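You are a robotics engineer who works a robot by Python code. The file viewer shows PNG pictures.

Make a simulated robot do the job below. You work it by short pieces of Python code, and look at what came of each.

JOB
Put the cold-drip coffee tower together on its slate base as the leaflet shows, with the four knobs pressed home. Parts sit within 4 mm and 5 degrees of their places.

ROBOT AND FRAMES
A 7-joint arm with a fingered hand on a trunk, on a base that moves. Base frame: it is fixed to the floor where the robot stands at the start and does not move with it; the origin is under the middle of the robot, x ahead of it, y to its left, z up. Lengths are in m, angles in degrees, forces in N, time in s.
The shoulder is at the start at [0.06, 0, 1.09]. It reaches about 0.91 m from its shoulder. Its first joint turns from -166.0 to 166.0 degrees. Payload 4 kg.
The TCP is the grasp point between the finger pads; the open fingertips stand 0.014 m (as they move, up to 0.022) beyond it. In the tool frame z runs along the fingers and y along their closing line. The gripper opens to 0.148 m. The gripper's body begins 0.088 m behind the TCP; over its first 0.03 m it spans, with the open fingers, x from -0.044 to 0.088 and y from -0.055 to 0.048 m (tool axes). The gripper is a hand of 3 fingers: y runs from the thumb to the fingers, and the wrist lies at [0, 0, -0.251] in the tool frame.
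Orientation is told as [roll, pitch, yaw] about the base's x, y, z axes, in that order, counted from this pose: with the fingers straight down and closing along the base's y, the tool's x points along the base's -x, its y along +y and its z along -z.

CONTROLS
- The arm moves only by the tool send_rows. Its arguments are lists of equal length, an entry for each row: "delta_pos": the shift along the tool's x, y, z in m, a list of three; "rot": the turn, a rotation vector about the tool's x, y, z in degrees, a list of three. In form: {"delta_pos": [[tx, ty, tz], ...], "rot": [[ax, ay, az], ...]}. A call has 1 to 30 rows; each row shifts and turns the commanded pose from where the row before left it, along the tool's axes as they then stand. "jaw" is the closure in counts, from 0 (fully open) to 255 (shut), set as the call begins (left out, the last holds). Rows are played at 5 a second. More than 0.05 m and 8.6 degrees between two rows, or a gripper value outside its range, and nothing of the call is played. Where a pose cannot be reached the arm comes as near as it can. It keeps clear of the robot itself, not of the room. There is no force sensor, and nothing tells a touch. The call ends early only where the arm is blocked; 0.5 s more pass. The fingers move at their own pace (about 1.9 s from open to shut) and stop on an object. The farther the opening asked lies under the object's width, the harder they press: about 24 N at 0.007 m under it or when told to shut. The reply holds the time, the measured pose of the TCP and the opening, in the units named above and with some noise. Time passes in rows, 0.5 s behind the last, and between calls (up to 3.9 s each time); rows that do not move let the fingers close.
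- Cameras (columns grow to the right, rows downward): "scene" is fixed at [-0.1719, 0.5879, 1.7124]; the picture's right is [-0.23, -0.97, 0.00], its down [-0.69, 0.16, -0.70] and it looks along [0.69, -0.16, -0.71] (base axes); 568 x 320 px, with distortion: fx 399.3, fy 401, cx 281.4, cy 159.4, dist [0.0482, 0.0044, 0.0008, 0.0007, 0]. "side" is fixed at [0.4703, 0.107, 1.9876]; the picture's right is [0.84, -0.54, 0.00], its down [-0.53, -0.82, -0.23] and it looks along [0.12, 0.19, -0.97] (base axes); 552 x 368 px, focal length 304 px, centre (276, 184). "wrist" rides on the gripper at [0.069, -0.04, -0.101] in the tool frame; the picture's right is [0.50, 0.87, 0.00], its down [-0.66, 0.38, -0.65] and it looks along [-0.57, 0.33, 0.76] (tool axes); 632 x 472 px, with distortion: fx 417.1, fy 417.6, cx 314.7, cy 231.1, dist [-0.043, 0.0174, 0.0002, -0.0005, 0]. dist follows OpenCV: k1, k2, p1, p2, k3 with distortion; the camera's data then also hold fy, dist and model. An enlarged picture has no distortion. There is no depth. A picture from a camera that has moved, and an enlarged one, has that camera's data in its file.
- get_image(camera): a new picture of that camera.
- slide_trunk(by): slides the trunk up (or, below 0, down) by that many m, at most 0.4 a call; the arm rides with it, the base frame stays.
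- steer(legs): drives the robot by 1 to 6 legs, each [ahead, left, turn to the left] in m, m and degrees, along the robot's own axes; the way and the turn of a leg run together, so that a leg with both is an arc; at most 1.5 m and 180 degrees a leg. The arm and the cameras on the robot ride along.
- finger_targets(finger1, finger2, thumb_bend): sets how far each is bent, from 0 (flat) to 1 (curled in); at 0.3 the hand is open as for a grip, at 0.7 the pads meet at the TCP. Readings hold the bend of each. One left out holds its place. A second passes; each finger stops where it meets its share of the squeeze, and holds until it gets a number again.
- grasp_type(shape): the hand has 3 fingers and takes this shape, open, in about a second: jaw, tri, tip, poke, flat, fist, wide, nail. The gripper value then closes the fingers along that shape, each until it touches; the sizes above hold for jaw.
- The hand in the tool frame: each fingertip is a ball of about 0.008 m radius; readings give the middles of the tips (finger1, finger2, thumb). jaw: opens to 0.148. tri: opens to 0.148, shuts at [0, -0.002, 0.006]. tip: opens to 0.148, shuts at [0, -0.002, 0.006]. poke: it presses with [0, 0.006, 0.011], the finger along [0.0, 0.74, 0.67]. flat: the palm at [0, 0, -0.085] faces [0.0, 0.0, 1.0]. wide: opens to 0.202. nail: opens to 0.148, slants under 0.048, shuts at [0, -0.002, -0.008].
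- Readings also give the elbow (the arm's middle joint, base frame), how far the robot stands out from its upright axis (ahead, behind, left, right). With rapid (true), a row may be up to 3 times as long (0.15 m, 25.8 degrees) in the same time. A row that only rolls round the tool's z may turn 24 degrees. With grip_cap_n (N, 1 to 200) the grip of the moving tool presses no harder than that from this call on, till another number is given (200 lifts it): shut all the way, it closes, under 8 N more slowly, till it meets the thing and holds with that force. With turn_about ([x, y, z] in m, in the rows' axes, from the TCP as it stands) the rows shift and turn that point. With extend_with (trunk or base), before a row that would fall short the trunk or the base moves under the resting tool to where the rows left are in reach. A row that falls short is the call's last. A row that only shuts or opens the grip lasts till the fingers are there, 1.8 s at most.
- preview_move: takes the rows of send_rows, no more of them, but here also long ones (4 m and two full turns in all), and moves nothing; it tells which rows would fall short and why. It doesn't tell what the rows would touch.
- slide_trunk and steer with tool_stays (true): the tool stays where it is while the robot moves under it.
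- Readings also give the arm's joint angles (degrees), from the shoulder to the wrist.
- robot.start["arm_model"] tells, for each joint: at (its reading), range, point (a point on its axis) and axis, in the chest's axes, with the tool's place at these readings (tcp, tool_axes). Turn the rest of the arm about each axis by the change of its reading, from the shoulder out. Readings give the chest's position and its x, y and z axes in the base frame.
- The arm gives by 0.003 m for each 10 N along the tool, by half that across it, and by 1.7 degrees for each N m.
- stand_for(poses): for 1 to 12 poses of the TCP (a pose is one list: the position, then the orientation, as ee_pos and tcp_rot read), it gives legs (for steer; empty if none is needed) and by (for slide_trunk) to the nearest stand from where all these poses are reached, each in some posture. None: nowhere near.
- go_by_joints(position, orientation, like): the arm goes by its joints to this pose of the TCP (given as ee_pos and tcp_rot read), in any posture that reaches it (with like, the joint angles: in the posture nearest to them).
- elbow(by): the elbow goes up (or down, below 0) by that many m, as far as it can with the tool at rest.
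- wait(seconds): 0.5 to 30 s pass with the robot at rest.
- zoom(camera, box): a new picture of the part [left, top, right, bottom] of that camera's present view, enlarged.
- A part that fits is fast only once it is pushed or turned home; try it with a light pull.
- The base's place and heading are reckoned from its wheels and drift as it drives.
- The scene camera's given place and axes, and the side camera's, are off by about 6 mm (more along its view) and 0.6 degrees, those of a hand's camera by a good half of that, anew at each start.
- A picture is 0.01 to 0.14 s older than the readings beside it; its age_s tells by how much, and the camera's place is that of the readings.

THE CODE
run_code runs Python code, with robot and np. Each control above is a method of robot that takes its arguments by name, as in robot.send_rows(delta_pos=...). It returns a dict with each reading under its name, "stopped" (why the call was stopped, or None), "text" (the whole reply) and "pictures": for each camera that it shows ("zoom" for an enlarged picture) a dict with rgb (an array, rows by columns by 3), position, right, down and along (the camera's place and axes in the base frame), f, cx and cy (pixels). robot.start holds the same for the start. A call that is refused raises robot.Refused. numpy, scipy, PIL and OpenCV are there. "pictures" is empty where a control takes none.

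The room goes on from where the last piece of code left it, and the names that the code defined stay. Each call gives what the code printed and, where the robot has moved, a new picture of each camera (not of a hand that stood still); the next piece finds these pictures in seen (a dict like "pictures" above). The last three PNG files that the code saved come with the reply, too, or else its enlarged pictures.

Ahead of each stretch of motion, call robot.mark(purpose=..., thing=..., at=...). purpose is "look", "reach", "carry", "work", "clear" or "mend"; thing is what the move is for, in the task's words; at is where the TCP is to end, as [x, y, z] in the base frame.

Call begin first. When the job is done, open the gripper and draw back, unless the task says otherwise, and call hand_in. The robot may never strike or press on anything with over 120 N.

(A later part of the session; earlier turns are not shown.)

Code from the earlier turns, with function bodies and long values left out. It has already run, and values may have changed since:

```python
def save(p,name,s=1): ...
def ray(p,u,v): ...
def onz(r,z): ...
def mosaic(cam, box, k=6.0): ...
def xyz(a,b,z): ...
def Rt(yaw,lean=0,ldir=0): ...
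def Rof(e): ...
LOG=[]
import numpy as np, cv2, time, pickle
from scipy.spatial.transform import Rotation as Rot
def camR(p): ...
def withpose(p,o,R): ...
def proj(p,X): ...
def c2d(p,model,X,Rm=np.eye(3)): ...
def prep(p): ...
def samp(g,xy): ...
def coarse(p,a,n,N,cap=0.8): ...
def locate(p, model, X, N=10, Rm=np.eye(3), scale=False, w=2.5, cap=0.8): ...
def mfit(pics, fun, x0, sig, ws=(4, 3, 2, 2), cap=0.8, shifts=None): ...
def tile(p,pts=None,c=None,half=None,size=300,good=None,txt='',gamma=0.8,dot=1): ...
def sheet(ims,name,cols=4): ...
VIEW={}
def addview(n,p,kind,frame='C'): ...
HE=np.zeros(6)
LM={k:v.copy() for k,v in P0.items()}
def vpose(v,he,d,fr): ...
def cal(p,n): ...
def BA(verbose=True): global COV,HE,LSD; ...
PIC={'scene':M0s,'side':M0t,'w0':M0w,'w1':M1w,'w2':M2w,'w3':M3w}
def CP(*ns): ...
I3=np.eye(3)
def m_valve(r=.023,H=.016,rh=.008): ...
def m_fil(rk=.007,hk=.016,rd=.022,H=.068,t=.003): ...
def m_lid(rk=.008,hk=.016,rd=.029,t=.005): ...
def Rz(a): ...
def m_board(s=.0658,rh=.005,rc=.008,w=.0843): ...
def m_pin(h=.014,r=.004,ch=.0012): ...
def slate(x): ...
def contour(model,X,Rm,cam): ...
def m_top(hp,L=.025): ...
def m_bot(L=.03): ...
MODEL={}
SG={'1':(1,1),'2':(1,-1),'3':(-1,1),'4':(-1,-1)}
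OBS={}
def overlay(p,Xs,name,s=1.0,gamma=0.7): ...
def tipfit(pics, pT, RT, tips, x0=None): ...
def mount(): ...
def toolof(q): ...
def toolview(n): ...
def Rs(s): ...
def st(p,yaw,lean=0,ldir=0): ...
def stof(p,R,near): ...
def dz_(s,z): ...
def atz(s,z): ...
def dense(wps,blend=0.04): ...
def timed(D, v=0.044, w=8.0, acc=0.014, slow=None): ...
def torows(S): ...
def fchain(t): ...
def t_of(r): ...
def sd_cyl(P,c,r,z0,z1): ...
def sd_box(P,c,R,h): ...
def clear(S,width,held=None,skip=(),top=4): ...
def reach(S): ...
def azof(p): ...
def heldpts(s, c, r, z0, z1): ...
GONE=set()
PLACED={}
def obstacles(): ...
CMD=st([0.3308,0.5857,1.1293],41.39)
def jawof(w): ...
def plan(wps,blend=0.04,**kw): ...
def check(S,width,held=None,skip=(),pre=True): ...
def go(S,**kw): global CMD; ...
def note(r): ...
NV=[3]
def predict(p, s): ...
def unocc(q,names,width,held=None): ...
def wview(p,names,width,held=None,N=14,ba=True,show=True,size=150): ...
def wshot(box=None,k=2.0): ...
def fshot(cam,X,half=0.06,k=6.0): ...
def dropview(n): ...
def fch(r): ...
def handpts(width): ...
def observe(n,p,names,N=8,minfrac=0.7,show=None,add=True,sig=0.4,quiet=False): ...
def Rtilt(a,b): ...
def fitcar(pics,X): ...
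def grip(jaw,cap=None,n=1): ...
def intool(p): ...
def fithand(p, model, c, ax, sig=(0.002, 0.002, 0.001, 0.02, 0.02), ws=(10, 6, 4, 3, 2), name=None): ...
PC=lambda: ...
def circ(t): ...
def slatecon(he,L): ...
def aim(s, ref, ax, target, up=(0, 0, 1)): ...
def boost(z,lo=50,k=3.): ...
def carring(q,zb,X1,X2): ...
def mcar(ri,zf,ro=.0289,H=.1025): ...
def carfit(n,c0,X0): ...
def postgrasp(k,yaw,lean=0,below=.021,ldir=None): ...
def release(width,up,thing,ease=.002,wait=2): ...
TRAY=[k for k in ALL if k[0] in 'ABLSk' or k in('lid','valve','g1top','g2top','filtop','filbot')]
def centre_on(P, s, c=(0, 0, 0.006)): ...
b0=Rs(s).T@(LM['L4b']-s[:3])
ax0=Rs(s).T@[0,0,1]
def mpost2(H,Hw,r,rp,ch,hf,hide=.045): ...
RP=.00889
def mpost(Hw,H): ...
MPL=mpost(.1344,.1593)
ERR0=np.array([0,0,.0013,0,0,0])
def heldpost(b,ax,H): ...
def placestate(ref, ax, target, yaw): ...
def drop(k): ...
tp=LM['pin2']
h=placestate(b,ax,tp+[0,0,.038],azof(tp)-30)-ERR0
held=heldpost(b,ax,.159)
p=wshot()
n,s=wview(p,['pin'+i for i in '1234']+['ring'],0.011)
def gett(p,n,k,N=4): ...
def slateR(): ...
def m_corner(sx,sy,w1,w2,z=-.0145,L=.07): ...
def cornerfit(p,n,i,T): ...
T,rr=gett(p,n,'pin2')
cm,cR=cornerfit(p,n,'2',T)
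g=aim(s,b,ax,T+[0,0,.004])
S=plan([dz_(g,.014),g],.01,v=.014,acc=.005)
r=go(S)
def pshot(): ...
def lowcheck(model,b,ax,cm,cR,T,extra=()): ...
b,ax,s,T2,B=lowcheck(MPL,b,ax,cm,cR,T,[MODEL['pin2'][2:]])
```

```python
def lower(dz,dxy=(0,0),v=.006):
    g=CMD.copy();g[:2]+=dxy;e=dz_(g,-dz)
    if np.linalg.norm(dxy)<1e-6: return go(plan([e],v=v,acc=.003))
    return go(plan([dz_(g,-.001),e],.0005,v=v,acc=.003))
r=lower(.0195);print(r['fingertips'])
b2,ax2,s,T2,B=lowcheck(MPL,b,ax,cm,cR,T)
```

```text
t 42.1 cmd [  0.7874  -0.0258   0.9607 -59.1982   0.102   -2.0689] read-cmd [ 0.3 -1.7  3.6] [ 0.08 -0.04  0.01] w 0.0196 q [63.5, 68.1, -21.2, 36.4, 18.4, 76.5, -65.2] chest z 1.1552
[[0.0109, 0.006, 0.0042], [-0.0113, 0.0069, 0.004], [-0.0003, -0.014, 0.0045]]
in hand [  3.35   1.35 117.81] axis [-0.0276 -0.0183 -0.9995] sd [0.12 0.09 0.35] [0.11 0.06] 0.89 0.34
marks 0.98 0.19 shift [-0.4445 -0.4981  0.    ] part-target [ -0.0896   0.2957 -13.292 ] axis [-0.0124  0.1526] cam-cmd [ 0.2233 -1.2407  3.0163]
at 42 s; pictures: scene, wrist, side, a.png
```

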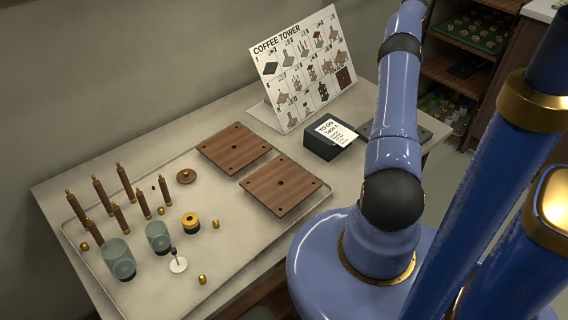

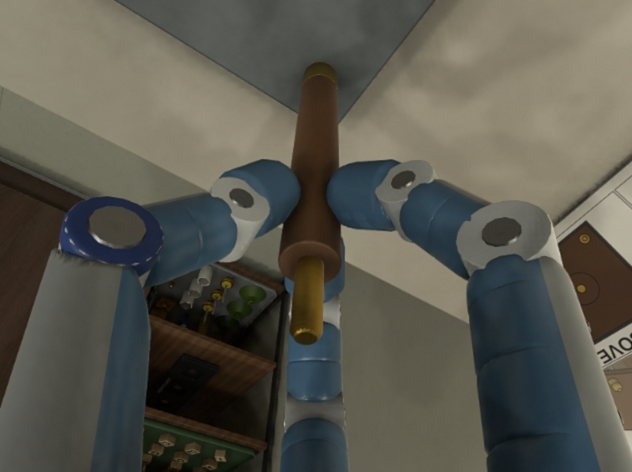

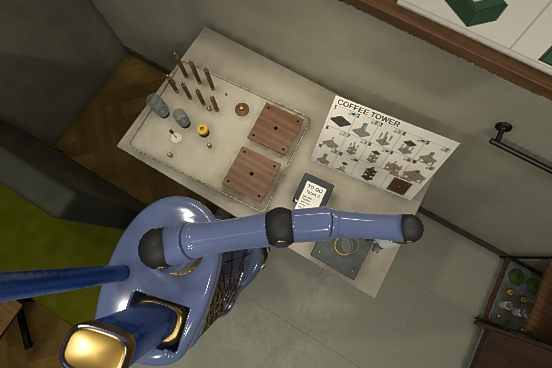

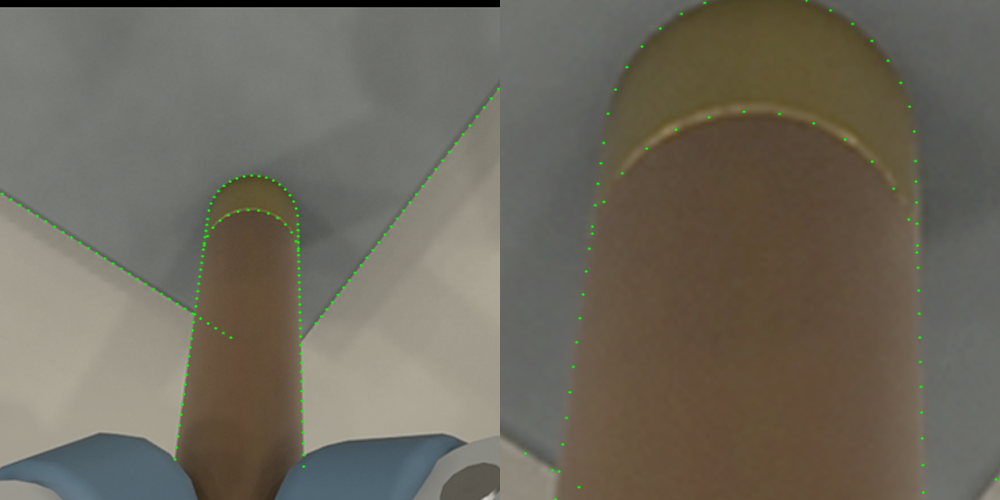

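```python
robot.mark(purpose='work',thing='long post',at=dz_(CMD,-.0025)[:3].tolist())
r=go(np.array([CMD,dz_(CMD,-.0025)]))
b2,ax2,s,T2,B=lowcheck(MPL,b,ax,cm,cR,T)
PLACED['P2']=[('c',LM['pin2'].copy(),.009,.84,.9795),('c',LM['pin2'].copy(),.004,.84,1.0045)]
r=release(.045,.075,'long post')
p=wshot();n,s=wview(p,[],0.045,show=False)
q=cal(p,n);prep(p);q['_g']=p['_g']
rr=locate(q,cm,T,N=14,Rm=cR);T2=onz(ray(q,*rr['uv']),T[2]);print(rr['frac'],T2-T)
x,sd,fr,rms=mfit([q],lambda x:[(MPL,x[:3],Rtilt(*x[3:]))],[*(T2-[0,0,.0141]),0,0],[.001,.001,.002,.02,.02],(8,6,4,3,2));print((x[:3]-T2)*1e3,np.degrees(x[3:]),sd,fr,rms)
sheet([tile(q,c2d(q,MPL,x[:3],Rtilt(*x[3:]))[0],size=500)],'b.png')
```

```text
t 42.3 cmd [  0.7874  -0.0258   0.9582 -59.1982   0.102   -2.0689] read-cmd [ 0.2 -1.8  6. ] [ 0.08 -0.04  0.01] w 0.0193 q [63.5, 68.1, -21.2, 36.5, 18.3, 76.4, -65.2] chest z 1.1552
in hand [  3.64   1.26 117.6 ] axis [-0.0292 -0.0181 -0.9994] sd [0.12 0.09 0.35] [0.11 0.06] 0.87 0.3
marks 0.97 0.14 shift [-0.6328 -0.5123  0.    ] part-target [ -0.1293   0.2978 -13.3414] axis [0.012  0.1005] cam-cmd [ 0.1589 -1.4092  5.2706]
t 44.2 cmd [  0.7874  -0.0258   1.0332 -59.1982   0.102   -2.0689] read-cmd [-0.1 -0.2  3.6] [ 0.08 -0.04  0.01] w 0.0461 q [65.3, 67.2, -21.0, 24.8, 17.5, 88.3, -63.2] chest z 1.1551
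w21 {}
w21 {}
HE mm [ 0.1717 -3.894  -0.3358] deg [ 0.221   0.0176 -0.1447] sd [0.5561 0.7237 0.8146] [0.0391 0.0684 0.0668]
rms 0.28 bad []
w21 [0. 0. 0.] [0. 0. 0.]
true-cmd [ 2.1  -0.05  2.96] [-0.069 -0.002 -0.015]
0.9 [ 0.0005 -0.0002  0.    ]
[ -0.0224   0.6319 -13.4227] [-0.0576 -0.0317] [0.0002 0.0001 0.0008 0.002  0.0014] 0.9436619718309859 0.30665655273675246
at 44 s; pictures: scene, wrist, side, a.png, b.png
```

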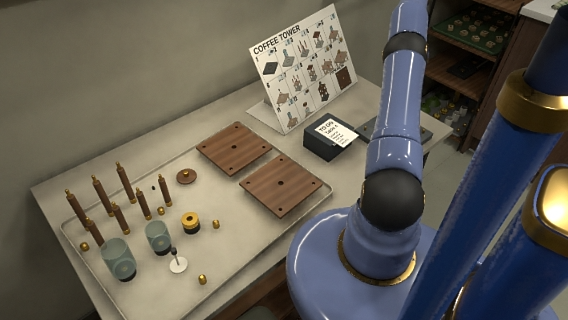

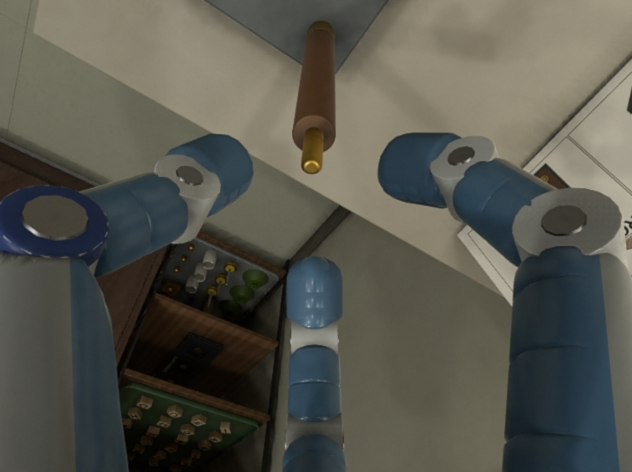

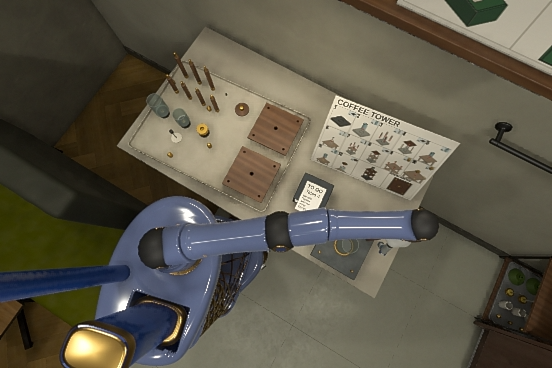

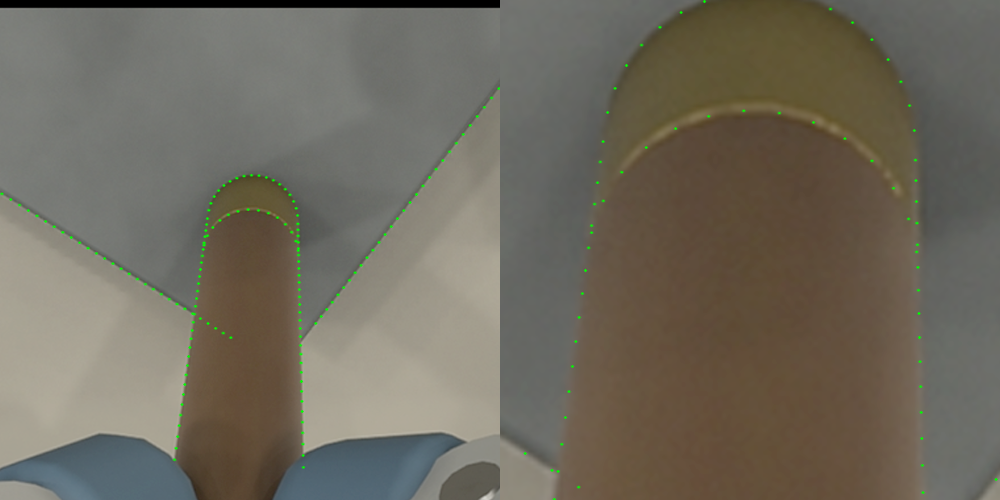

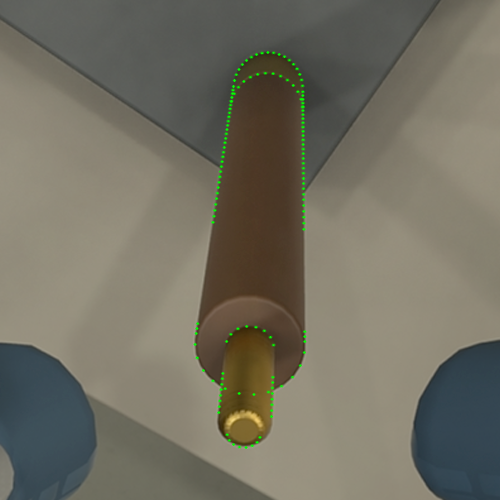

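```python
dropview(n)
mp,mR=mount();K=np.array([[417.1,0,314.7],[0,417.6,231.1],[0,0,1]]);DC=np.array([-.043,.0174,.0002,-.0005,0])
def wray(u,v):
    x,y=cv2.undistortPoints(np.array([[[u,v]]],float),K,DC)[0,0];d=mR@[x,y,1];return mp,d/np.linalg.norm(d)
for nm,az,pts in[('th45',270,[(57,215),(189,175)]),('f1 45',30,[(560,220),(458,156)]),('th11',270,[(117,226),(240,199)]),('f1 11',30,[(503,231),(403,180)]),('th90',270,[(-3,215),(118,147)]),('f1 90',30,[(630,219),(539,131)])]:
    er=np.array([np.cos(np.radians(az)),np.sin(np.radians(az)),0]);el=np.cross([0,0,1],er);el*=np.sign(el@mp);out=[]
    for (u,v),off in zip(pts,(.011 if az==270 else .0095,.009)):
        o,d=wray(u,v);Y=o+d*((el*off-o)@el)/(d@el);out.append((round(Y@er,4),round(Y[2],4)))
    print(nm,out)
```

```text
th45 [(np.float64(0.058), np.float64(-0.0425)), (np.float64(0.0402), np.float64(-0.0134))]
f1 45 [(np.float64(0.0567), np.float64(-0.0411)), (np.float64(0.0462), np.float64(-0.0091))]
th11 [(np.float64(0.0485), np.float64(-0.0398)), (np.float64(0.0267), np.float64(-0.014))]
f1 11 [(np.float64(0.0473), np.float64(-0.0387)), (np.float64(0.0316), np.float64(-0.0089))]
th90 [(np.float64(0.0652), np.float64(-0.047)), (np.float64(0.0569), np.float64(-0.0146))]
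f1 90 [(np.float64(0.0656), np.float64(-0.0463)), (np.float64(0.0641), np.float64(-0.0131))]
at 44 s; pictures: none, as the robot has not moved
```

```python
FT={0.008:[(.045,-.038),(.024,-.0115)],0.0136:[(.048,-.039),(.029,-.0115)],0.0305:[(.0575,-.042),(.043,-.011)],0.053:[(.0655,-.0467),(.0605,-.014)],0.082:[(.066,-.0455),(.078,-.0155)],0.11:[(.077,-.054),(.098,-.03)]}
ERRT=np.array([.0004,.0003,.0015,0,0,0])
def postg(k,psi,lean,below=.021,dl=0):
    Hw=.1344 if k[0]=='L' else HWS
    P=LM[k+'b']+[0,0,Hw-below];ld=azof(P)+dl
    s=st(P,ld+psi,lean,ld);s[:3]-=Rs(s)@[0,0,.006];return s
HWS=.1045
for k,lean in(('L3',7),('L2',13),('L1',20.5)):
    g=postg(k,-30,lean);S=timed(dense([dz_(g,.075),g]));print(k,g);check(S,.045,skip={'L3':[],'L2':['L3'],'L1':['L3','L2']}[k])
    print('   lifted',reach([dz_(g,.115)]),'post bottom in picture',proj(dict(position=mp,right=mR[:,0],down=mR[:,1],along=mR[:,2],f=417,cx=315,cy=231),Rs(g).T@(LM[k+'b']-g[:3])))
```

```text
L3 [ 0.6147  0.831   0.9427 23.7335  4.1408  5.6439]
rows 5 reach 0.640..0.649 psi -30..-30 clear [(11.8, 'L3', 3, 29), (33.3, 'L2', 3, 14), (35.8, 'S3', 5, 8), (40.4, 'S2', 5, 6)]
   lifted [0.6575] post bottom in picture [314.9604  54.9099]
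L2 [ 0.581   0.8863  0.9426 28.6662  6.7603 11.104 ]
rows 5 reach 0.641..0.650 psi -30..-30 clear [(11.2, 'L2', 4, 29), (28.7, 'S2', 5, 7), (35.9, 'L1', 3, 14), (39.6, 'S1', 5, 5)]
   lifted [0.6576] post bottom in picture [315.0038  31.2356]
L1 [ 0.5472  0.9415  0.9424 33.1937  9.245  18.297 ]
rows 5 reach 0.641..0.649 psi -30..-30 clear [(9.9, 'L1', 4, 29), (20.3, 'S1', 5, 6), (47.7, 'S2', 5, 61), (71.6, 'S3', 5, 61)]
   lifted [0.6559] post bottom in picture [315.0571   0.2861]
at 44 s; pictures: none, as the robot has not moved
```

```python
def wview(p,names,width,held=None,N=14,show=False):
    NV[0]+=1;n='w%d'%NV[0];addview(n,p,'w');VIEW[n]['cmd']=CMD.copy();VIEW[n]['log']=len(LOG)-1;PIC[n]=p
    names=unocc(cal(p,n),names,width,held)
    observe(n,p,names,N=N,quiet=True);BA(False)
    for k in list(OBS):
        if k[0]==n: del OBS[k]
    ims=[];o=observe(n,p,names,N=3,show=ims,quiet=True);BA(False)
    if show and ims: sheet(ims,'v.png',8)
    s=stof(*toolview(n),CMD[3]);e=s-CMD;print(n,list(o),'of',len(names),'max px',round(max([np.abs(v['shift']).max() for v in o.values()]+[0]),1),'true-cmd',(e[:3]*1e3).round(1),e[3:].round(2));return n,s
def note(r):
    d={k:r[k] for k in r if k not in('pictures','text')};d['cmd']=CMD.copy();LOG.append(d)
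    m=stof(np.array(r['ee_pos']),Rof(r['tcp_rot']),CMD[3])-CMD
    print('t',r['time_s'],'read-cmd',(m[:3]*1e3).round(1),m[3:].round(1),'w',r['width'],'q',[int(a) for a in r['joint angles']])
    return r
def safe(S,width,held=None,skip=(),lim=5):
    D=np.concatenate([np.linspace(a,b,4)[:-1] for a,b in zip(S[:-1],S[1:])]+[S[-1:]]);c=clear(D,width,held,skip,3);R=reach(S)
    print('rows',len(S)-1,'reach %.3f'%R.max(),'clear',[(a,b) for a,b,_,_ in c]);assert c[0][0]>lim and R.max()<.662
def topost(k,psi,lean,thing,via=None,zs=1.06):
    g=postg(k,psi,lean)-ERRT;h=dz_(g,.075)
    wp=([] if via is None else [via])+[atz(h,max(h[2],zs)),g];S=plan(wp,[.15,.045][-len(wp)+1:],slow=lambda D:np.where(np.linalg.norm(D[:,:3]-g[:3],axis=1)<.05,.02,1))
    safe(S,.045);robot.mark(purpose='reach',thing=thing,at=g[:3].tolist());go(S)
    p=wshot();n,s=wview(p,[m for m in TRAY if m!=k],.045)
    b0=Rs(s).T@(LM[k+'b']-s[:3]);ax0=Rs(s).T@[0,0,1]
    b,ax=fithand(p,MPL if k[0]=='L' else MPS,b0,ax0,sig=(.001,.001,.0005,.002,.002),ws=(6,4,3,2),name='a.png')
    at=b+ax*((.005-b[2])/ax[2]);print('at tips',at*1e3,'map',(b0+ax0*((.005-b0[2])/ax0[2]))*1e3);return b,ax,at,s
def closeon(at,s,w=.010,c0=(.0003,-.0002)):
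    d=Rs(s)@np.r_[at[:2]-c0,0];d[2]=0;assert np.linalg.norm(d)<.004
    g=CMD.copy();g[:3]+=d;r=go(np.array([CMD,g,g,g]),jaw=jawof(w));print(r['fingertips']);return r
def mid(a,b,z): 
    m=(a+b)/2;m[2]=z;return m
b,ax,at,s=topost('L3',-30,7,'long post')
```

```text
rows 26 reach 0.659 clear [(11.4, 'L3'), (22.2, 'P2'), (33.6, 'L2')]
t 49.7 read-cmd [-2.8  0.6  0.8] [-0.1 -0.1 -0.2] w 0.0465 q [-12, 65, 0, 43, 0, 64, -59]
w22 ['L1b', 'L2b', 'L3b'] of 31 max px 0.3 true-cmd [-0.5  1.6  0.6] [-0.09 -0.12 -0.11]
in hand [ 11.05  -8.37 117.53] axis [-0.1034  0.0585 -0.9929] sd [0.1  0.07 0.22] [0.08 0.05] 0.89 0.23
at tips [-0.6602 -1.7474  5.    ] map [-0.6689 -1.5554  5.    ]
at 50 s; pictures: scene, wrist, side, a.png
```

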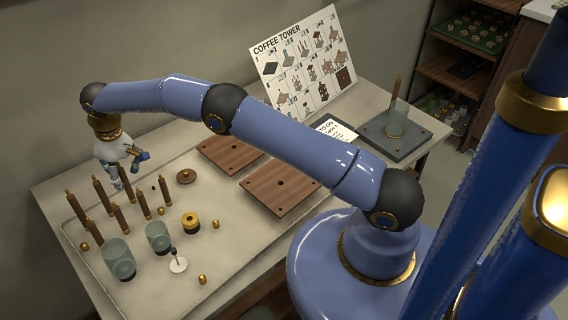

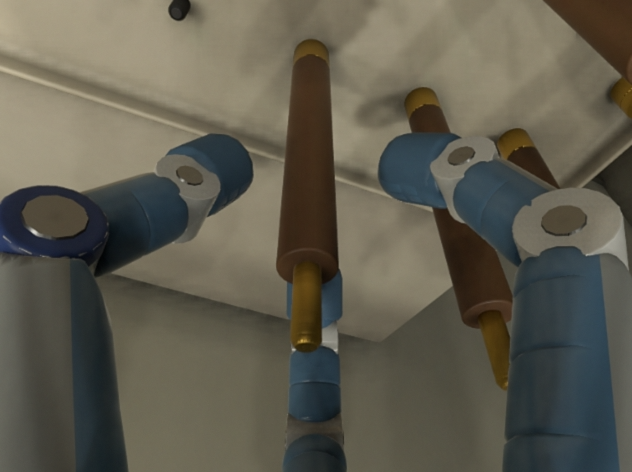

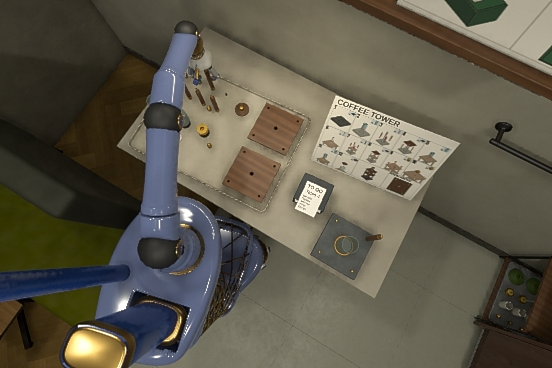

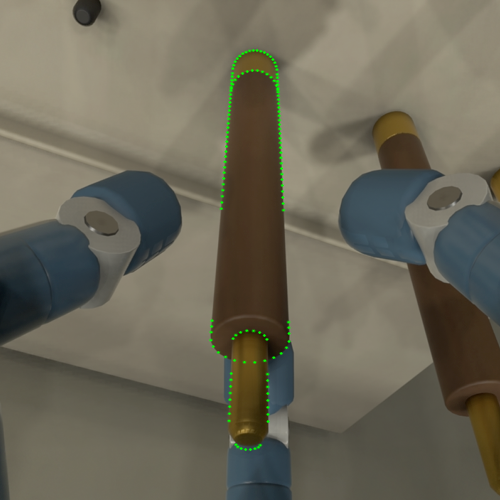

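```python
def carrypost(k,b,ax,tp,psi,thing,model,zs,hov=.036,depth=.0134,dl=0):
    drop(k);h=placestate(b,ax,tp+[0,0,hov],azof(tp)+psi)-ERR0
    held=heldpost(b,ax,.159 if k[0]=='L' else .128);z1=max(zs,h[2]+.03)
    S=plan([atz(CMD,zs),atz(h,z1),h],[zs-CMD[2]-.03,min(.045,z1-h[2])],slow=lambda D:np.where(np.linalg.norm(D[:,:3]-CMD[:3],axis=1)<.018,.012,1))
    safe(S[3:],.011,held)
    robot.mark(purpose='carry',thing=thing,at=dz_(h,-hov-depth)[:3].tolist());r=go(S)
    p=wshot();b,ax=fitheld(p,model,b,ax);return p,b,ax
def fitheld(p,model,b,ax,name='b.png'):
    # tries a few tilts about the grip, keeps the best
    q=intool(p);prep(p);q['_g']=p['_g'];at=b+ax*((.005-b[2])/ax[2]);L=np.linalg.norm(at-b);best=None
    for da in np.radians(np.arange(-4,4.1,.5)):
        for db in np.radians(np.arange(-8,4.1,1.)):
            a2=ax+da*np.array([.5,.866,0])+db*np.array([-.866,.5,0]);a2/=np.linalg.norm(a2);b2=at-a2*L
            e1=np.cross([0,1,0],a2);e1/=np.linalg.norm(e1);a,nn,_=c2d(q,model,b2,np.array([e1,np.cross(a2,e1),a2]).T)
            G=np.linalg.norm(samp(q['_g'],a+nn*2.5)-samp(q['_g'],a-nn*2.5),axis=1);sc=np.minimum(G,1.2).mean()
            if best is None or sc>best[0]:best=(sc,b2,a2)
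    return fithand(p,model,best[1],best[2],sig=(.002,.002,.0015,.02,.02),ws=(8,6,4,3,2),name=name)
closeon(at,s)
b0,ax0=b-np.r_[at[:2],0],ax
p,b,ax=carrypost('L3',b0,ax0,LM['pin1'],-30,'long post',MPL,1.055)
n,s=wview(p,['pin1','pin3','pin4'],0.011,show=True)
T,rr=gett(p,n,'pin1');cm,cR=cornerfit(p,n,'1',T)
print('bottom-pin',(s[:3]+Rs(s)@b-T)*1e3,'axis',np.degrees(Rs(s)@ax)[:2])
```

```text
t 50.8 read-cmd [-1.9  0.8  0.9] [-0.1 -0.  -0.1] w 0.0148 q [-12, 65, 0, 43, 0, 64, -59]
[[0.0133, 0.0079, 0.006], [-0.0127, 0.0075, 0.0059], [0.0, -0.0149, 0.0072]]
rows 21 reach 0.643 clear [(30.6, 'printer'), (33.2, 'S4'), (36.3, 'tray')]
t 56.2 read-cmd [-1.1 -0.6  1.7] [-0.2  0.  -0.3] w 0.0196 q [45, 37, -25, 87, 19, 51, -73]
in hand [  5.95  -1.69 115.58] axis [-0.0442  0.0112 -0.999 ] sd [0.11 0.08 0.34] [0.12 0.07] 0.88 0.3
w23 ['pin1', 'pin4'] of 3 max px 0.3 true-cmd [ 0.5 -1.   1.9] [-0.14  0.04 -0.35]
corner [23.5789 24.3   ] 0.2833333333333333 0.21174924100224596
bottom-pin [ 7.6941 -2.9481 39.3729] axis [-4.2817  1.3163]
at 56 s; pictures: scene, wrist, side, b.png, v.png
```

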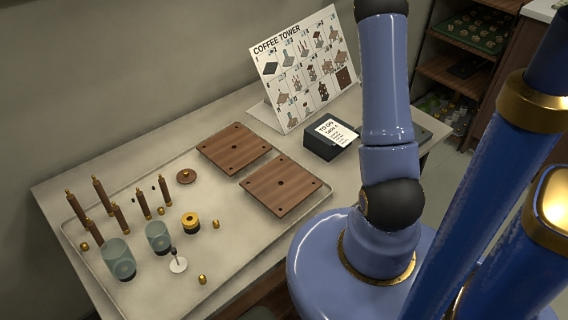

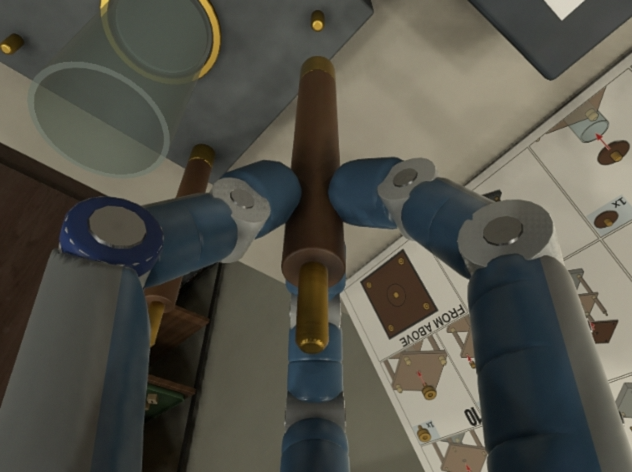

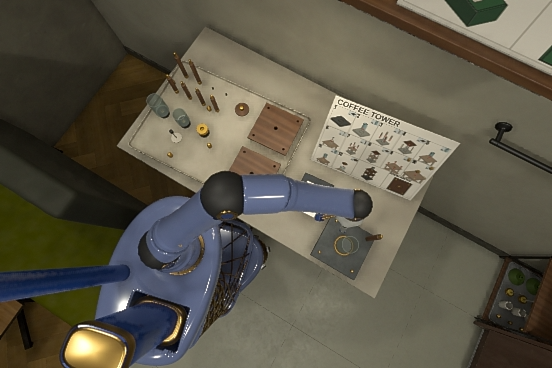

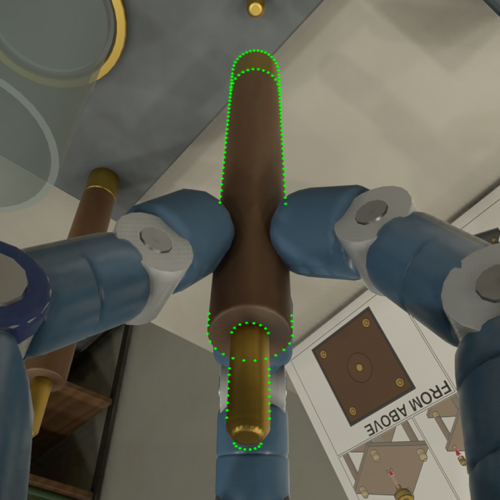

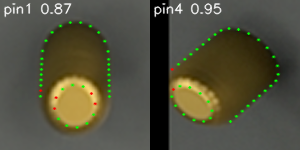

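```python
ONPIN={'2'}
def slatemodels(T,i,withpin=True):
    R=slateR();c=T-(LM['pin'+i]-PC());w=.08925;z=-.0145;k=[(w,w,z),(-w,w,z),(-w,-w,z),(w,-w,z)]
    ms=[([('line',k[j],k[(j+1)%4],50) for j in range(4)],c,R),([('torus',.0327,.0019,0)],c+LM['ring']-PC(),I3)]
    for j in '1234':
        X=T+LM['pin'+j]-LM['pin'+i]
        if j==i: ms.append((MODEL['pin1'][2:],X,I3))
        elif j not in ONPIN: ms.append((MODEL['pin1'],X,I3))
    return ms
def rawcal(p):
    q=withpose(p,*vpose(dict(o=np.array(p['position']),R=camR(p),kind='w',frame='C'),HE,np.zeros(6),None));prep(p);q['_g']=p['_g'];return q
def marksfit(q,fun,T,N=12):
    ms=fun(T);o=[c2d(q,*m) for m in ms];a=np.concatenate([v[0] for v in o]);nn=np.concatenate([v[1] for v in o])
    sh,_=coarse(q,a,nn,N);T1=onz(ray(q,*(proj(q,T)+sh)),T[2])
    x,sd,fr,rms=mfit([q],fun,T1,[.002,.002,.0012],(4,3,2,2));print('marks',round(fr,2),round(rms,2),'shift',((x-T)*1e3).round(2),'sd',(sd*1e3).round(2));return x
def lowcheck(model,b,ax,fun,T,ref=None,half=330):
    p=wshot();b,ax=fithand(p,model,b,ax,sig=(.002,.002,.001,.02,.02),ws=(8,6,4,3,2))
    q=rawcal(p);T2=marksfit(q,fun,T);s=stof(*toolof(q),CMD[3])
    B=s[:3]+Rs(s)@b;Bt=B if ref is None else B+Rs(s)@ax*ref
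    print('part-target',((Bt-T2)*1e3).round(2),'axis',np.degrees(Rs(s)@ax)[:2].round(2))
    Rp=Rtilt(*(Rs(s)@ax)[:2]);a=np.concatenate([c2d(q,*m)[0] for m in fun(T2)]+[c2d(q,model,B,Rp)[0]])
    sheet([tile(q,a,c=proj(q,T2)+[0,half*.5],half=half,size=450,gamma=.6),tile(q,a,c=proj(q,T2),half=60,size=450,gamma=.6)],'a.png')
    return b,ax,s,T2,Bt
q=cal(p,n);q['_g']=p['_g'];fun=lambda T:slatemodels(T,'1');Tm=marksfit(q,fun,T)
g=aim(s,b,ax,T+[0,0,.004]);print(g-CMD)
S=plan([dz_(g,.012),g],.01,v=.014,acc=.005);r=go(S)
b,ax,s,T2,B=lowcheck(MPL,b,ax,fun,T)
```

```text
marks 0.47 0.41 shift [0.   0.31 0.42] sd [0.08 0.12 0.17]
[ 0.0009  0.0003 -0.0351  0.0356 -4.2808  1.3181]
t 57.6 read-cmd [-1.1  0.2  0.8] [-0.2 -0.1 -0.3] w 0.0196 q [47, 43, -23, 82, 19, 54, -72]
in hand [  5.82  -1.55 115.4 ] axis [-0.042   0.0095 -0.9991] sd [0.12 0.08 0.33] [0.12 0.07] 0.87 0.31
marks 0.35 0.51 shift [-1.4  0.3  0.1] sd [0.08 0.12 0.2 ]
part-target [1.28 0.25 3.09] axis [ 0.03 -0.01]
at 58 s; pictures: scene, wrist, side, a.png
```

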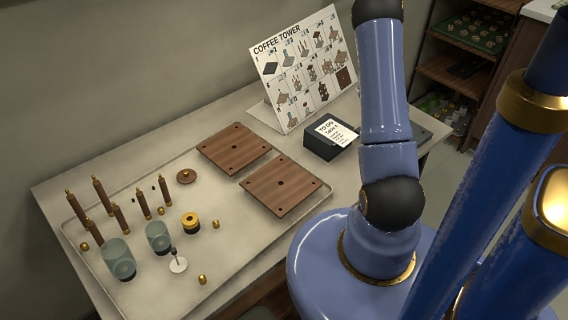

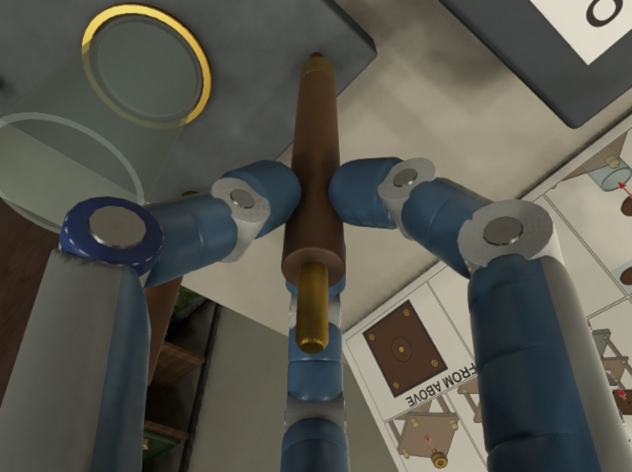

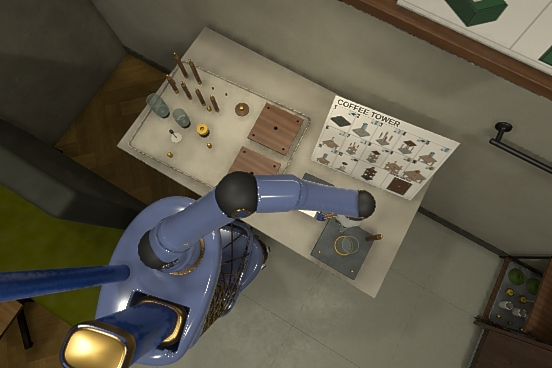

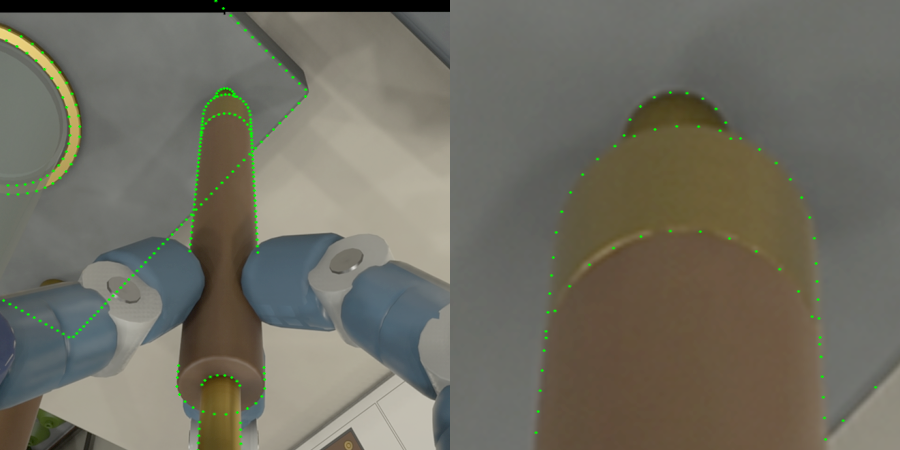

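```python
r=lower(.018,(-.0012,-.0004))
b2,ax2,s,T2,B=lowcheck(MPL,b,ax,fun,T)
```

```text
t 58.7 read-cmd [-2.  -0.8  2.1] [-0.2 -0.1 -0.3] w 0.02 q [47, 45, -23, 84, 19, 52, -73]
in hand [  5.53  -0.53 115.17] axis [-0.0404 -0.0008 -0.9992] sd [0.12 0.08 0.31] [0.11 0.07] 0.88 0.35
marks 0.33 0.47 shift [-1.01 -0.41  0.92] sd [0.07 0.1  0.17]
part-target [ -0.53  -0.24 -13.59] axis [-0.48 -0.34]
at 59 s; pictures: scene, wrist, side, a.png
```

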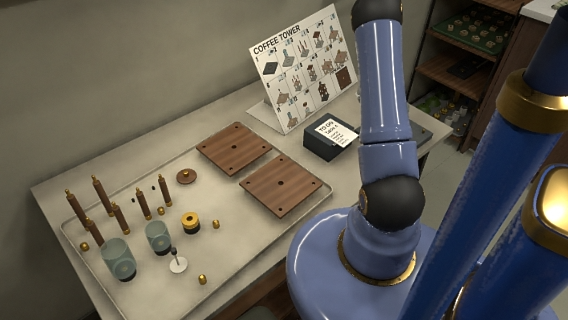

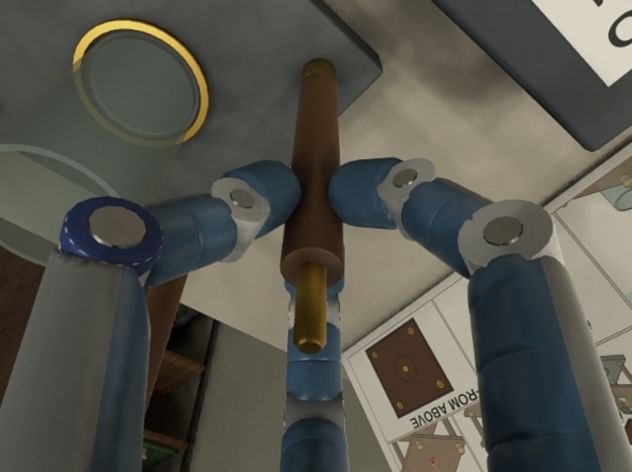

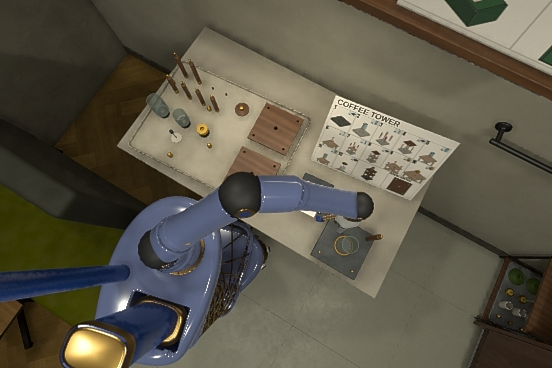

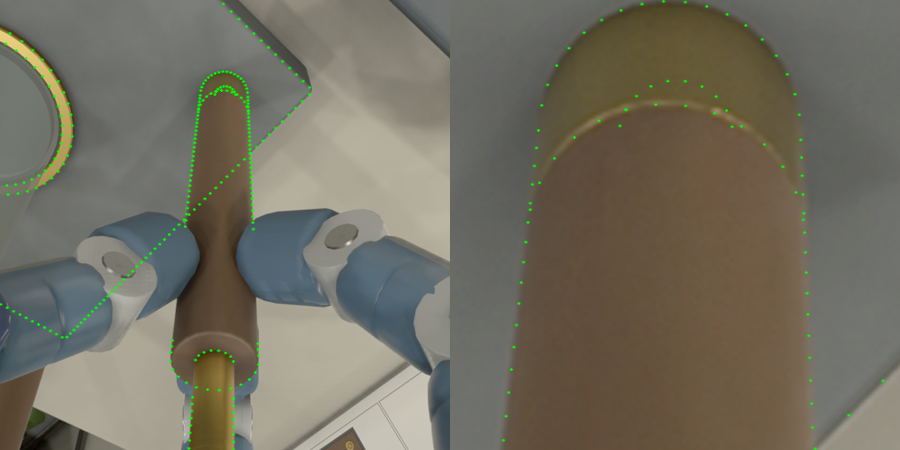

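```python
def placedpost(i):
    ONPIN.add(i);PLACED['P'+i]=[('c',LM['pin'+i].copy(),.009,.84,.98),('c',LM['pin'+i].copy(),.004,.84,1.005)]
placedpost('1')
r=release(.045,.075,'long post')
b,ax,at,s=topost('L2',-30,13,'long post')
```

```text
t 60.6 read-cmd [-1.  -0.2  1.2] [-0.2 -0.2 -0.3] w 0.0454 q [46, 39, -24, 80, 16, 61, -71]
rows 25 reach 0.649 clear [(10.7, 'L2'), (23.7, 'P1'), (27.6, 'S2')]
t 66.0 read-cmd [-0.3 -0.6  0.8] [-0.4  0.3 -0.4] w 0.0454 q [-17, 66, 0, 42, 0, 58, -59]
w24 ['L1', 'L1b', 'L2b', 'k4'] of 31 max px 1.3 true-cmd [ 0.8  0.2 -0.3] [-0.31  0.15 -0.18]
in hand [ 22.06 -12.26 114.35] axis [-0.1952  0.1082 -0.9748] sd [0.08 0.06 0.18] [0.08 0.05] 0.93 0.25
at tips [ 0.1667 -0.1217  5.    ] map [ 0.2222 -0.0029  5.    ]
at 66 s; pictures: scene, wrist, side, a.png
```

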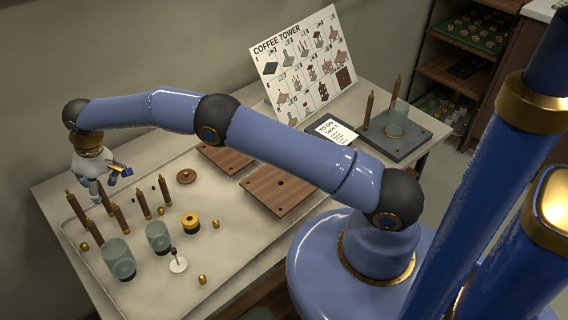

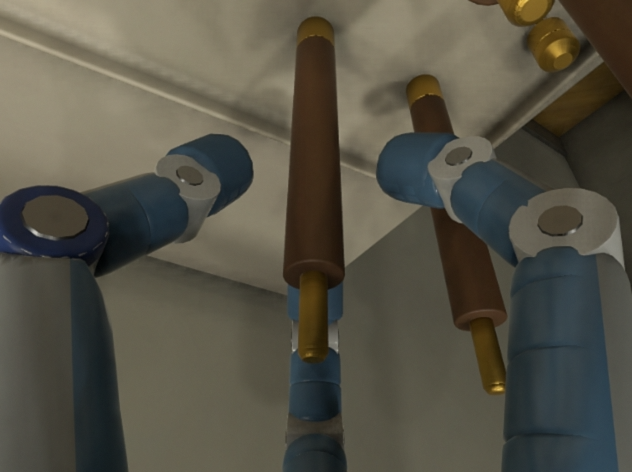

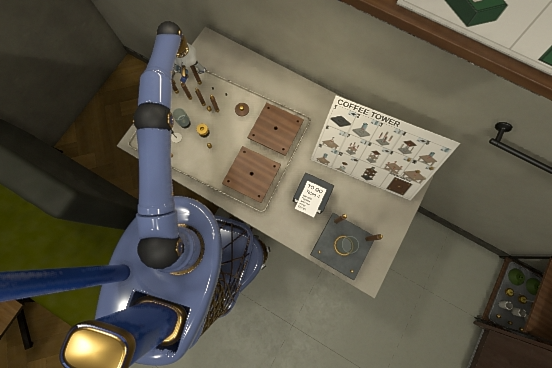

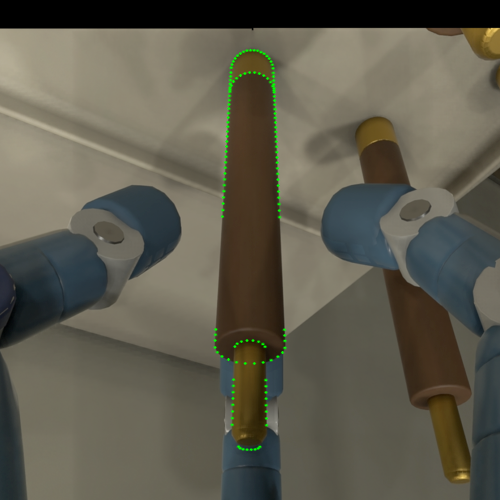

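```python
def fitheld(p,model,b,ax,name='b.png',rng=(-8,4)):
    q=intool(p);prep(p);q['_g']=p['_g'];at=b+ax*((.005-b[2])/ax[2]);L=np.linalg.norm(at-b);best=None
    for da in np.radians(np.arange(-4,4.1,.5)):
        for db in np.radians(np.arange(rng[0],rng[1]+.1,.7)):
            a2=ax+da*np.array([.5,.866,0])+db*np.array([-.866,.5,0]);a2/=np.linalg.norm(a2);b2=at-a2*L
            e1=np.cross([0,1,0],a2);e1/=np.linalg.norm(e1);a,nn,_=c2d(q,model,b2,np.array([e1,np.cross(a2,e1),a2]).T)
            G=np.linalg.norm(samp(q['_g'],a+nn*2.5)-samp(q['_g'],a-nn*2.5),axis=1);sc=np.minimum(G,1.2).mean()
            if best is None or sc>best[0]:best=(sc,b2,a2)
    return fithand(p,model,best[1],best[2],sig=(.002,.002,.0015,.02,.02),ws=(8,6,4,3,2),name=name)
def liftoff(thing,model,b,ax,up=.028,rng=(-16,2)):
    robot.mark(purpose='carry',thing=thing,at=dz_(CMD,up)[:3].tolist())
    r=go(plan([dz_(CMD,up)],v=.012,acc=.005));print(r['fingertips'])
    p=wshot();return fitheld(p,model,b,ax,rng=rng)
closeon(at,s)
b,ax=liftoff('long post',MPL,b-np.r_[at[:2],0],ax)
```

```text
t 67.7 read-cmd [-0.3 -0.8  0.8] [-0.3  0.2 -0.3] w 0.016 q [-17, 66, 0, 42, 0, 58, -59]
[[0.0115, 0.0065, 0.0052], [-0.0121, 0.0078, 0.0044], [0.0001, -0.014, 0.0051]]
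t 68.8 read-cmd [-0.5 -0.1  1.5] [-0.3  0.2 -0.3] w 0.0159 q [-17, 64, 0, 40, 0, 61, -59]
[[0.0115, 0.0065, 0.0052], [-0.0121, 0.0078, 0.0044], [0.0, -0.0151, 0.0054]]
in hand [ 18.51 -10.35 114.41] axis [-0.1622  0.089  -0.9827] sd [0.09 0.07 0.29] [0.14 0.08] 0.89 0.21
at 69 s; pictures: scene, wrist, side, b.png
```

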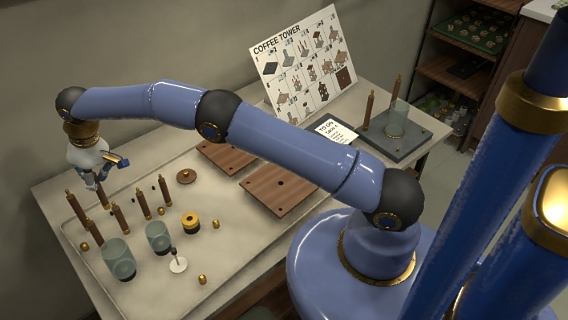

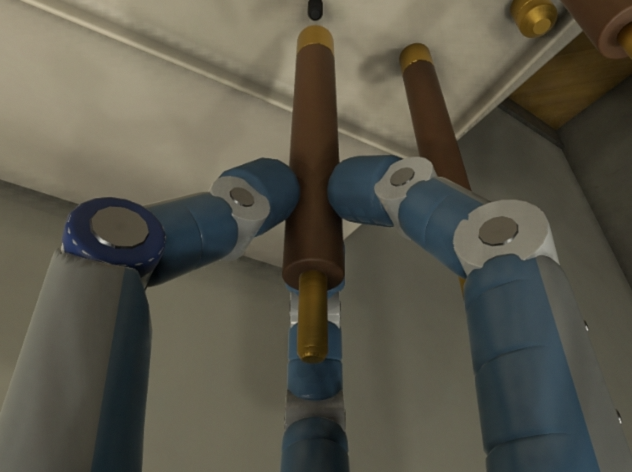

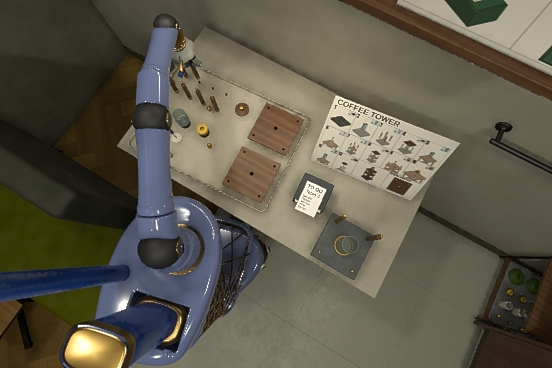

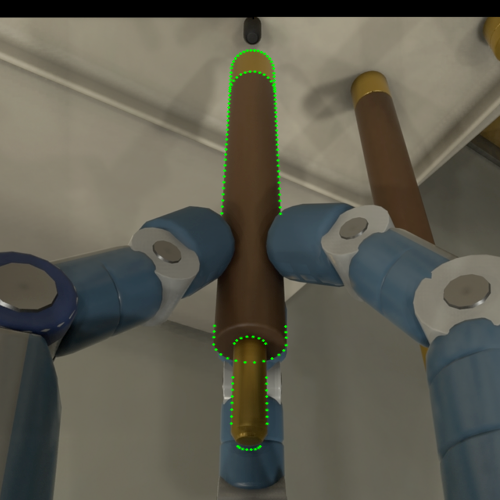

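```python
def carrypost(k,b,ax,tp,psi,thing,model,zs,hov=.036,depth=.0134,via=None,rng=(-7,2)):
    drop(k);h=placestate(b,ax,tp+[0,0,hov],azof(tp)+psi)-ERR0
    held=heldpost(b,ax,.159 if k[0]=='L' else .128);z1=max(zs,h[2]+.03)
    wp=[atz(CMD,zs)];bl=[zs-CMD[2]-.002]
    if via is not None:
        f=np.linalg.norm(via[:2]-CMD[:2])/(np.linalg.norm(via[:2]-CMD[:2])+np.linalg.norm(via[:2]-h[:2]));m=CMD+(h-CMD)*f;m[:3]=via;wp.append(m);bl.append(.1)
    S=plan(wp+[atz(h,z1),h],bl+[min(.045,z1-h[2])])
    safe(S[1:],.011,held)
    robot.mark(purpose='carry',thing=thing,at=dz_(h,-hov-depth)[:3].tolist());r=go(S)
    p=wshot();b,ax=fitheld(p,model,b,ax,rng=rng);return p,b,ax
p,b,ax=carrypost('L2',b,ax,LM['pin4'],-30,'long post',MPL,1.06,hov=.03,via=xyz(.53,-.17,1.06))
n,s=wview(p,['pin4','pin3'],0.011,show=True)
T,rr=gett(p,n,'pin4');fun=lambda T:slatemodels(T,'4');q=cal(p,n);q['_g']=p['_g'];Tm=marksfit(q,fun,T)
print('bottom-pin',(s[:3]+Rs(s)@b-T)*1e3,'axis',np.degrees(Rs(s)@ax)[:2],rr['frac'])
```

```text
rows 27 reach 0.645 clear [(-5.2, 'S4'), (17.0, 'S3'), (34.3, 'tray')]
Traceback (most recent call last):
  File "code66", line 12, in <module>
    p,b,ax=carrypost('L2',b,ax,LM['pin4'],-30,'long post',MPL,1.06,hov=.03,via=xyz(.53,-.17,1.06))
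           ~~~~~~~~~^^^^^^^^^^^^^^^^^^^^^^^^^^^^^^^^^^^^^^^^^^^^^^^^^^^^^^^^^^^^^^^^^^^^^^^^^^^^^^
  File "code66", line 9, in carrypost
    safe(S[1:],.011,held)
    ~~~~^^^^^^^^^^^^^^^^^
  File "code60", line 18, in safe
    print('rows',len(S)-1,'reach %.3f'%R.max(),'clear',[(a,b) for a,b,_,_ in c]);assert c[0][0]>lim and R.max()<.662
                                                                                        ^^^^^^^^^^^^^^^^^^^^^^^^^^^^
AssertionError
at 69 s; pictures: none, as the robot has not moved
```

```python
def route(h,vias):
    pts=[CMD[:3]]+[np.asarray(v) for v in vias]+[h[:3]];L=np.r_[0,np.cumsum([np.linalg.norm((b_-a_)[:2]) for a_,b_ in zip(pts[:-1],pts[1:])])];out=[]
    for v,l in zip(vias,L[1:-1]):
        m=CMD+(h-CMD)*l/L[-1];m[:3]=v;out.append(m)
    return out
def carrypost(k,b,ax,tp,psi,thing,model,zs,hov=.036,depth=.0134,vias=(),rng=(-7,2)):
    drop(k);h=placestate(b,ax,tp+[0,0,hov],azof(tp)+psi)-ERR0
    held=heldpost(b,ax,.159 if k[0]=='L' else .128);z1=max(zs,h[2]+.03)
    S=plan([atz(CMD,zs)]+route(h,vias)+[atz(h,z1),h],[zs-CMD[2]-.002]+[.1]*len(vias)+[min(.045,z1-h[2])])
    safe(S[1:],.011,held,lim=12)
    robot.mark(purpose='carry',thing=thing,at=dz_(h,-hov-depth)[:3].tolist());r=go(S)
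    p=wshot();b,ax=fitheld(p,model,b,ax,rng=rng);return p,b,ax
p,b,ax=carrypost('L2',b,ax,LM['pin4'],-30,'long post',MPL,1.06,hov=.03,vias=[xyz(.885,.33,1.075),xyz(.53,-.17,1.06)])
n,s=wview(p,['pin4','pin3'],0.011,show=True)
T,rr=gett(p,n,'pin4');fun=lambda T:slatemodels(T,'4');q=cal(p,n);q['_g']=p['_g'];Tm=marksfit(q,fun,T)
print('bottom-pin',(s[:3]+Rs(s)@b-T)*1e3,'axis',np.degrees(Rs(s)@ax)[:2],rr['frac'])
```

```text
rows 28 reach 0.645 clear [(28.0, 'S4'), (33.9, 'tray'), (36.1, 'carafe')]
t 75.1 read-cmd [-2.  -2.1  2.1] [-0.2 -0.1 -0. ] w 0.0159 q [59, 45, -35, 79, 31, 53, -79]
in hand [ 11.93  -6.09 114.88] axis [-0.107   0.049  -0.9931] sd [0.11 0.07 0.33] [0.14 0.08] 0.89 0.28
w25 ['pin4'] of 2 max px 0.2 true-cmd [ 0.3 -1.9  2.4] [-0.24 -0.21  0.04]
marks 0.22 0.24 shift [-0.62  0.02  0.22] sd [0.27 0.09 0.33]
bottom-pin [ 6.1495 -6.6266 32.0211] axis [-3.0749  2.1604] 0.7105263157894737
at 75 s; pictures: scene, wrist, side, b.png, v.png
```

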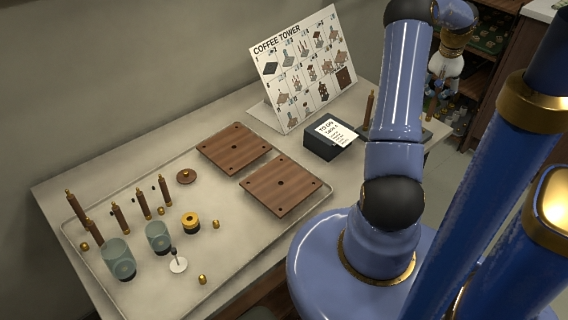

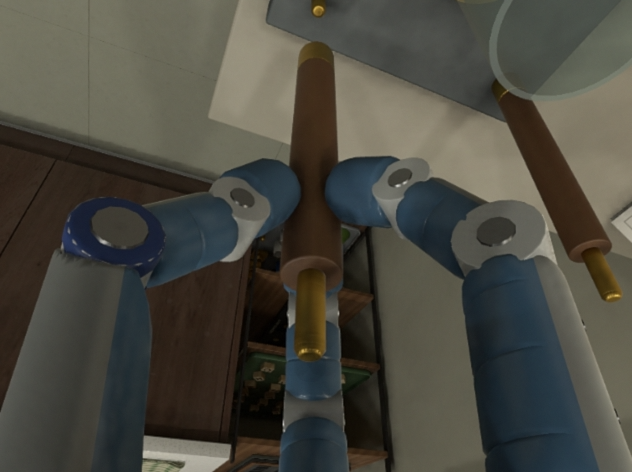

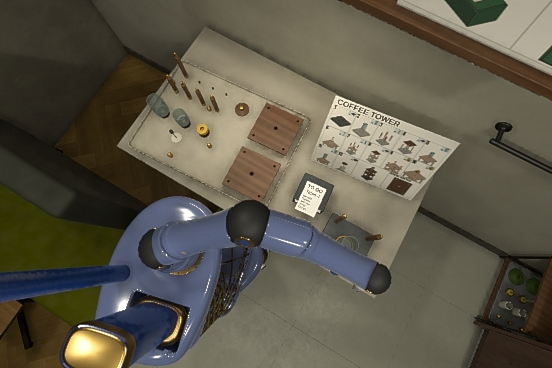

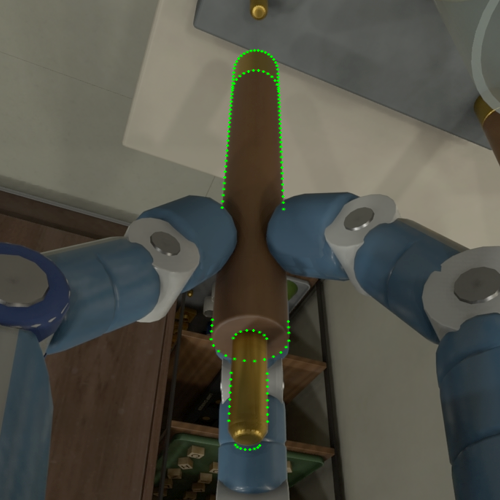

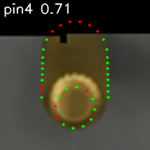

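```python
def crept(b,ax,f):
    at=b+ax*((.005-b[2])/ax[2]);L=np.linalg.norm(at-b);a=ax*[f,f,1];a/=np.linalg.norm(a);return at-a*L,a
bp,ap=crept(b,ax,.9)
g=aim(s,bp,ap,(T+Tm)/2+[0,0,.004]);print(g-CMD)
S=plan([dz_(g,.010),g],.008,v=.014,acc=.005);safe(S,.011);r=go(S)
b1,ax1,s,T2,B=lowcheck(MPL,bp,ap,fun,T)
```

```text
[-0.0002  0.0022 -0.0277  0.0365 -3.5402  2.641 ]
rows 4 reach 0.565 clear [(38.4, 'carafe'), (97.2, 'P2'), (115.4, 'slate')]
t 76.4 read-cmd [-1.6 -2.3  2.2] [-0.3  0.  -0.2] w 0.0155 q [60, 49, -34, 76, 30, 56, -78]
in hand [ 10.57  -5.26 115.35] axis [-0.0934  0.0397 -0.9948] sd [0.12 0.08 0.32] [0.13 0.07] 0.88 0.33
marks 0.32 0.33 shift [-0.97 -0.67  1.68] sd [0.14 0.07 0.2 ]
part-target [0.27 0.51 2.71] axis [-0.55  0.35]
at 76 s; pictures: scene, wrist, side, a.png
```

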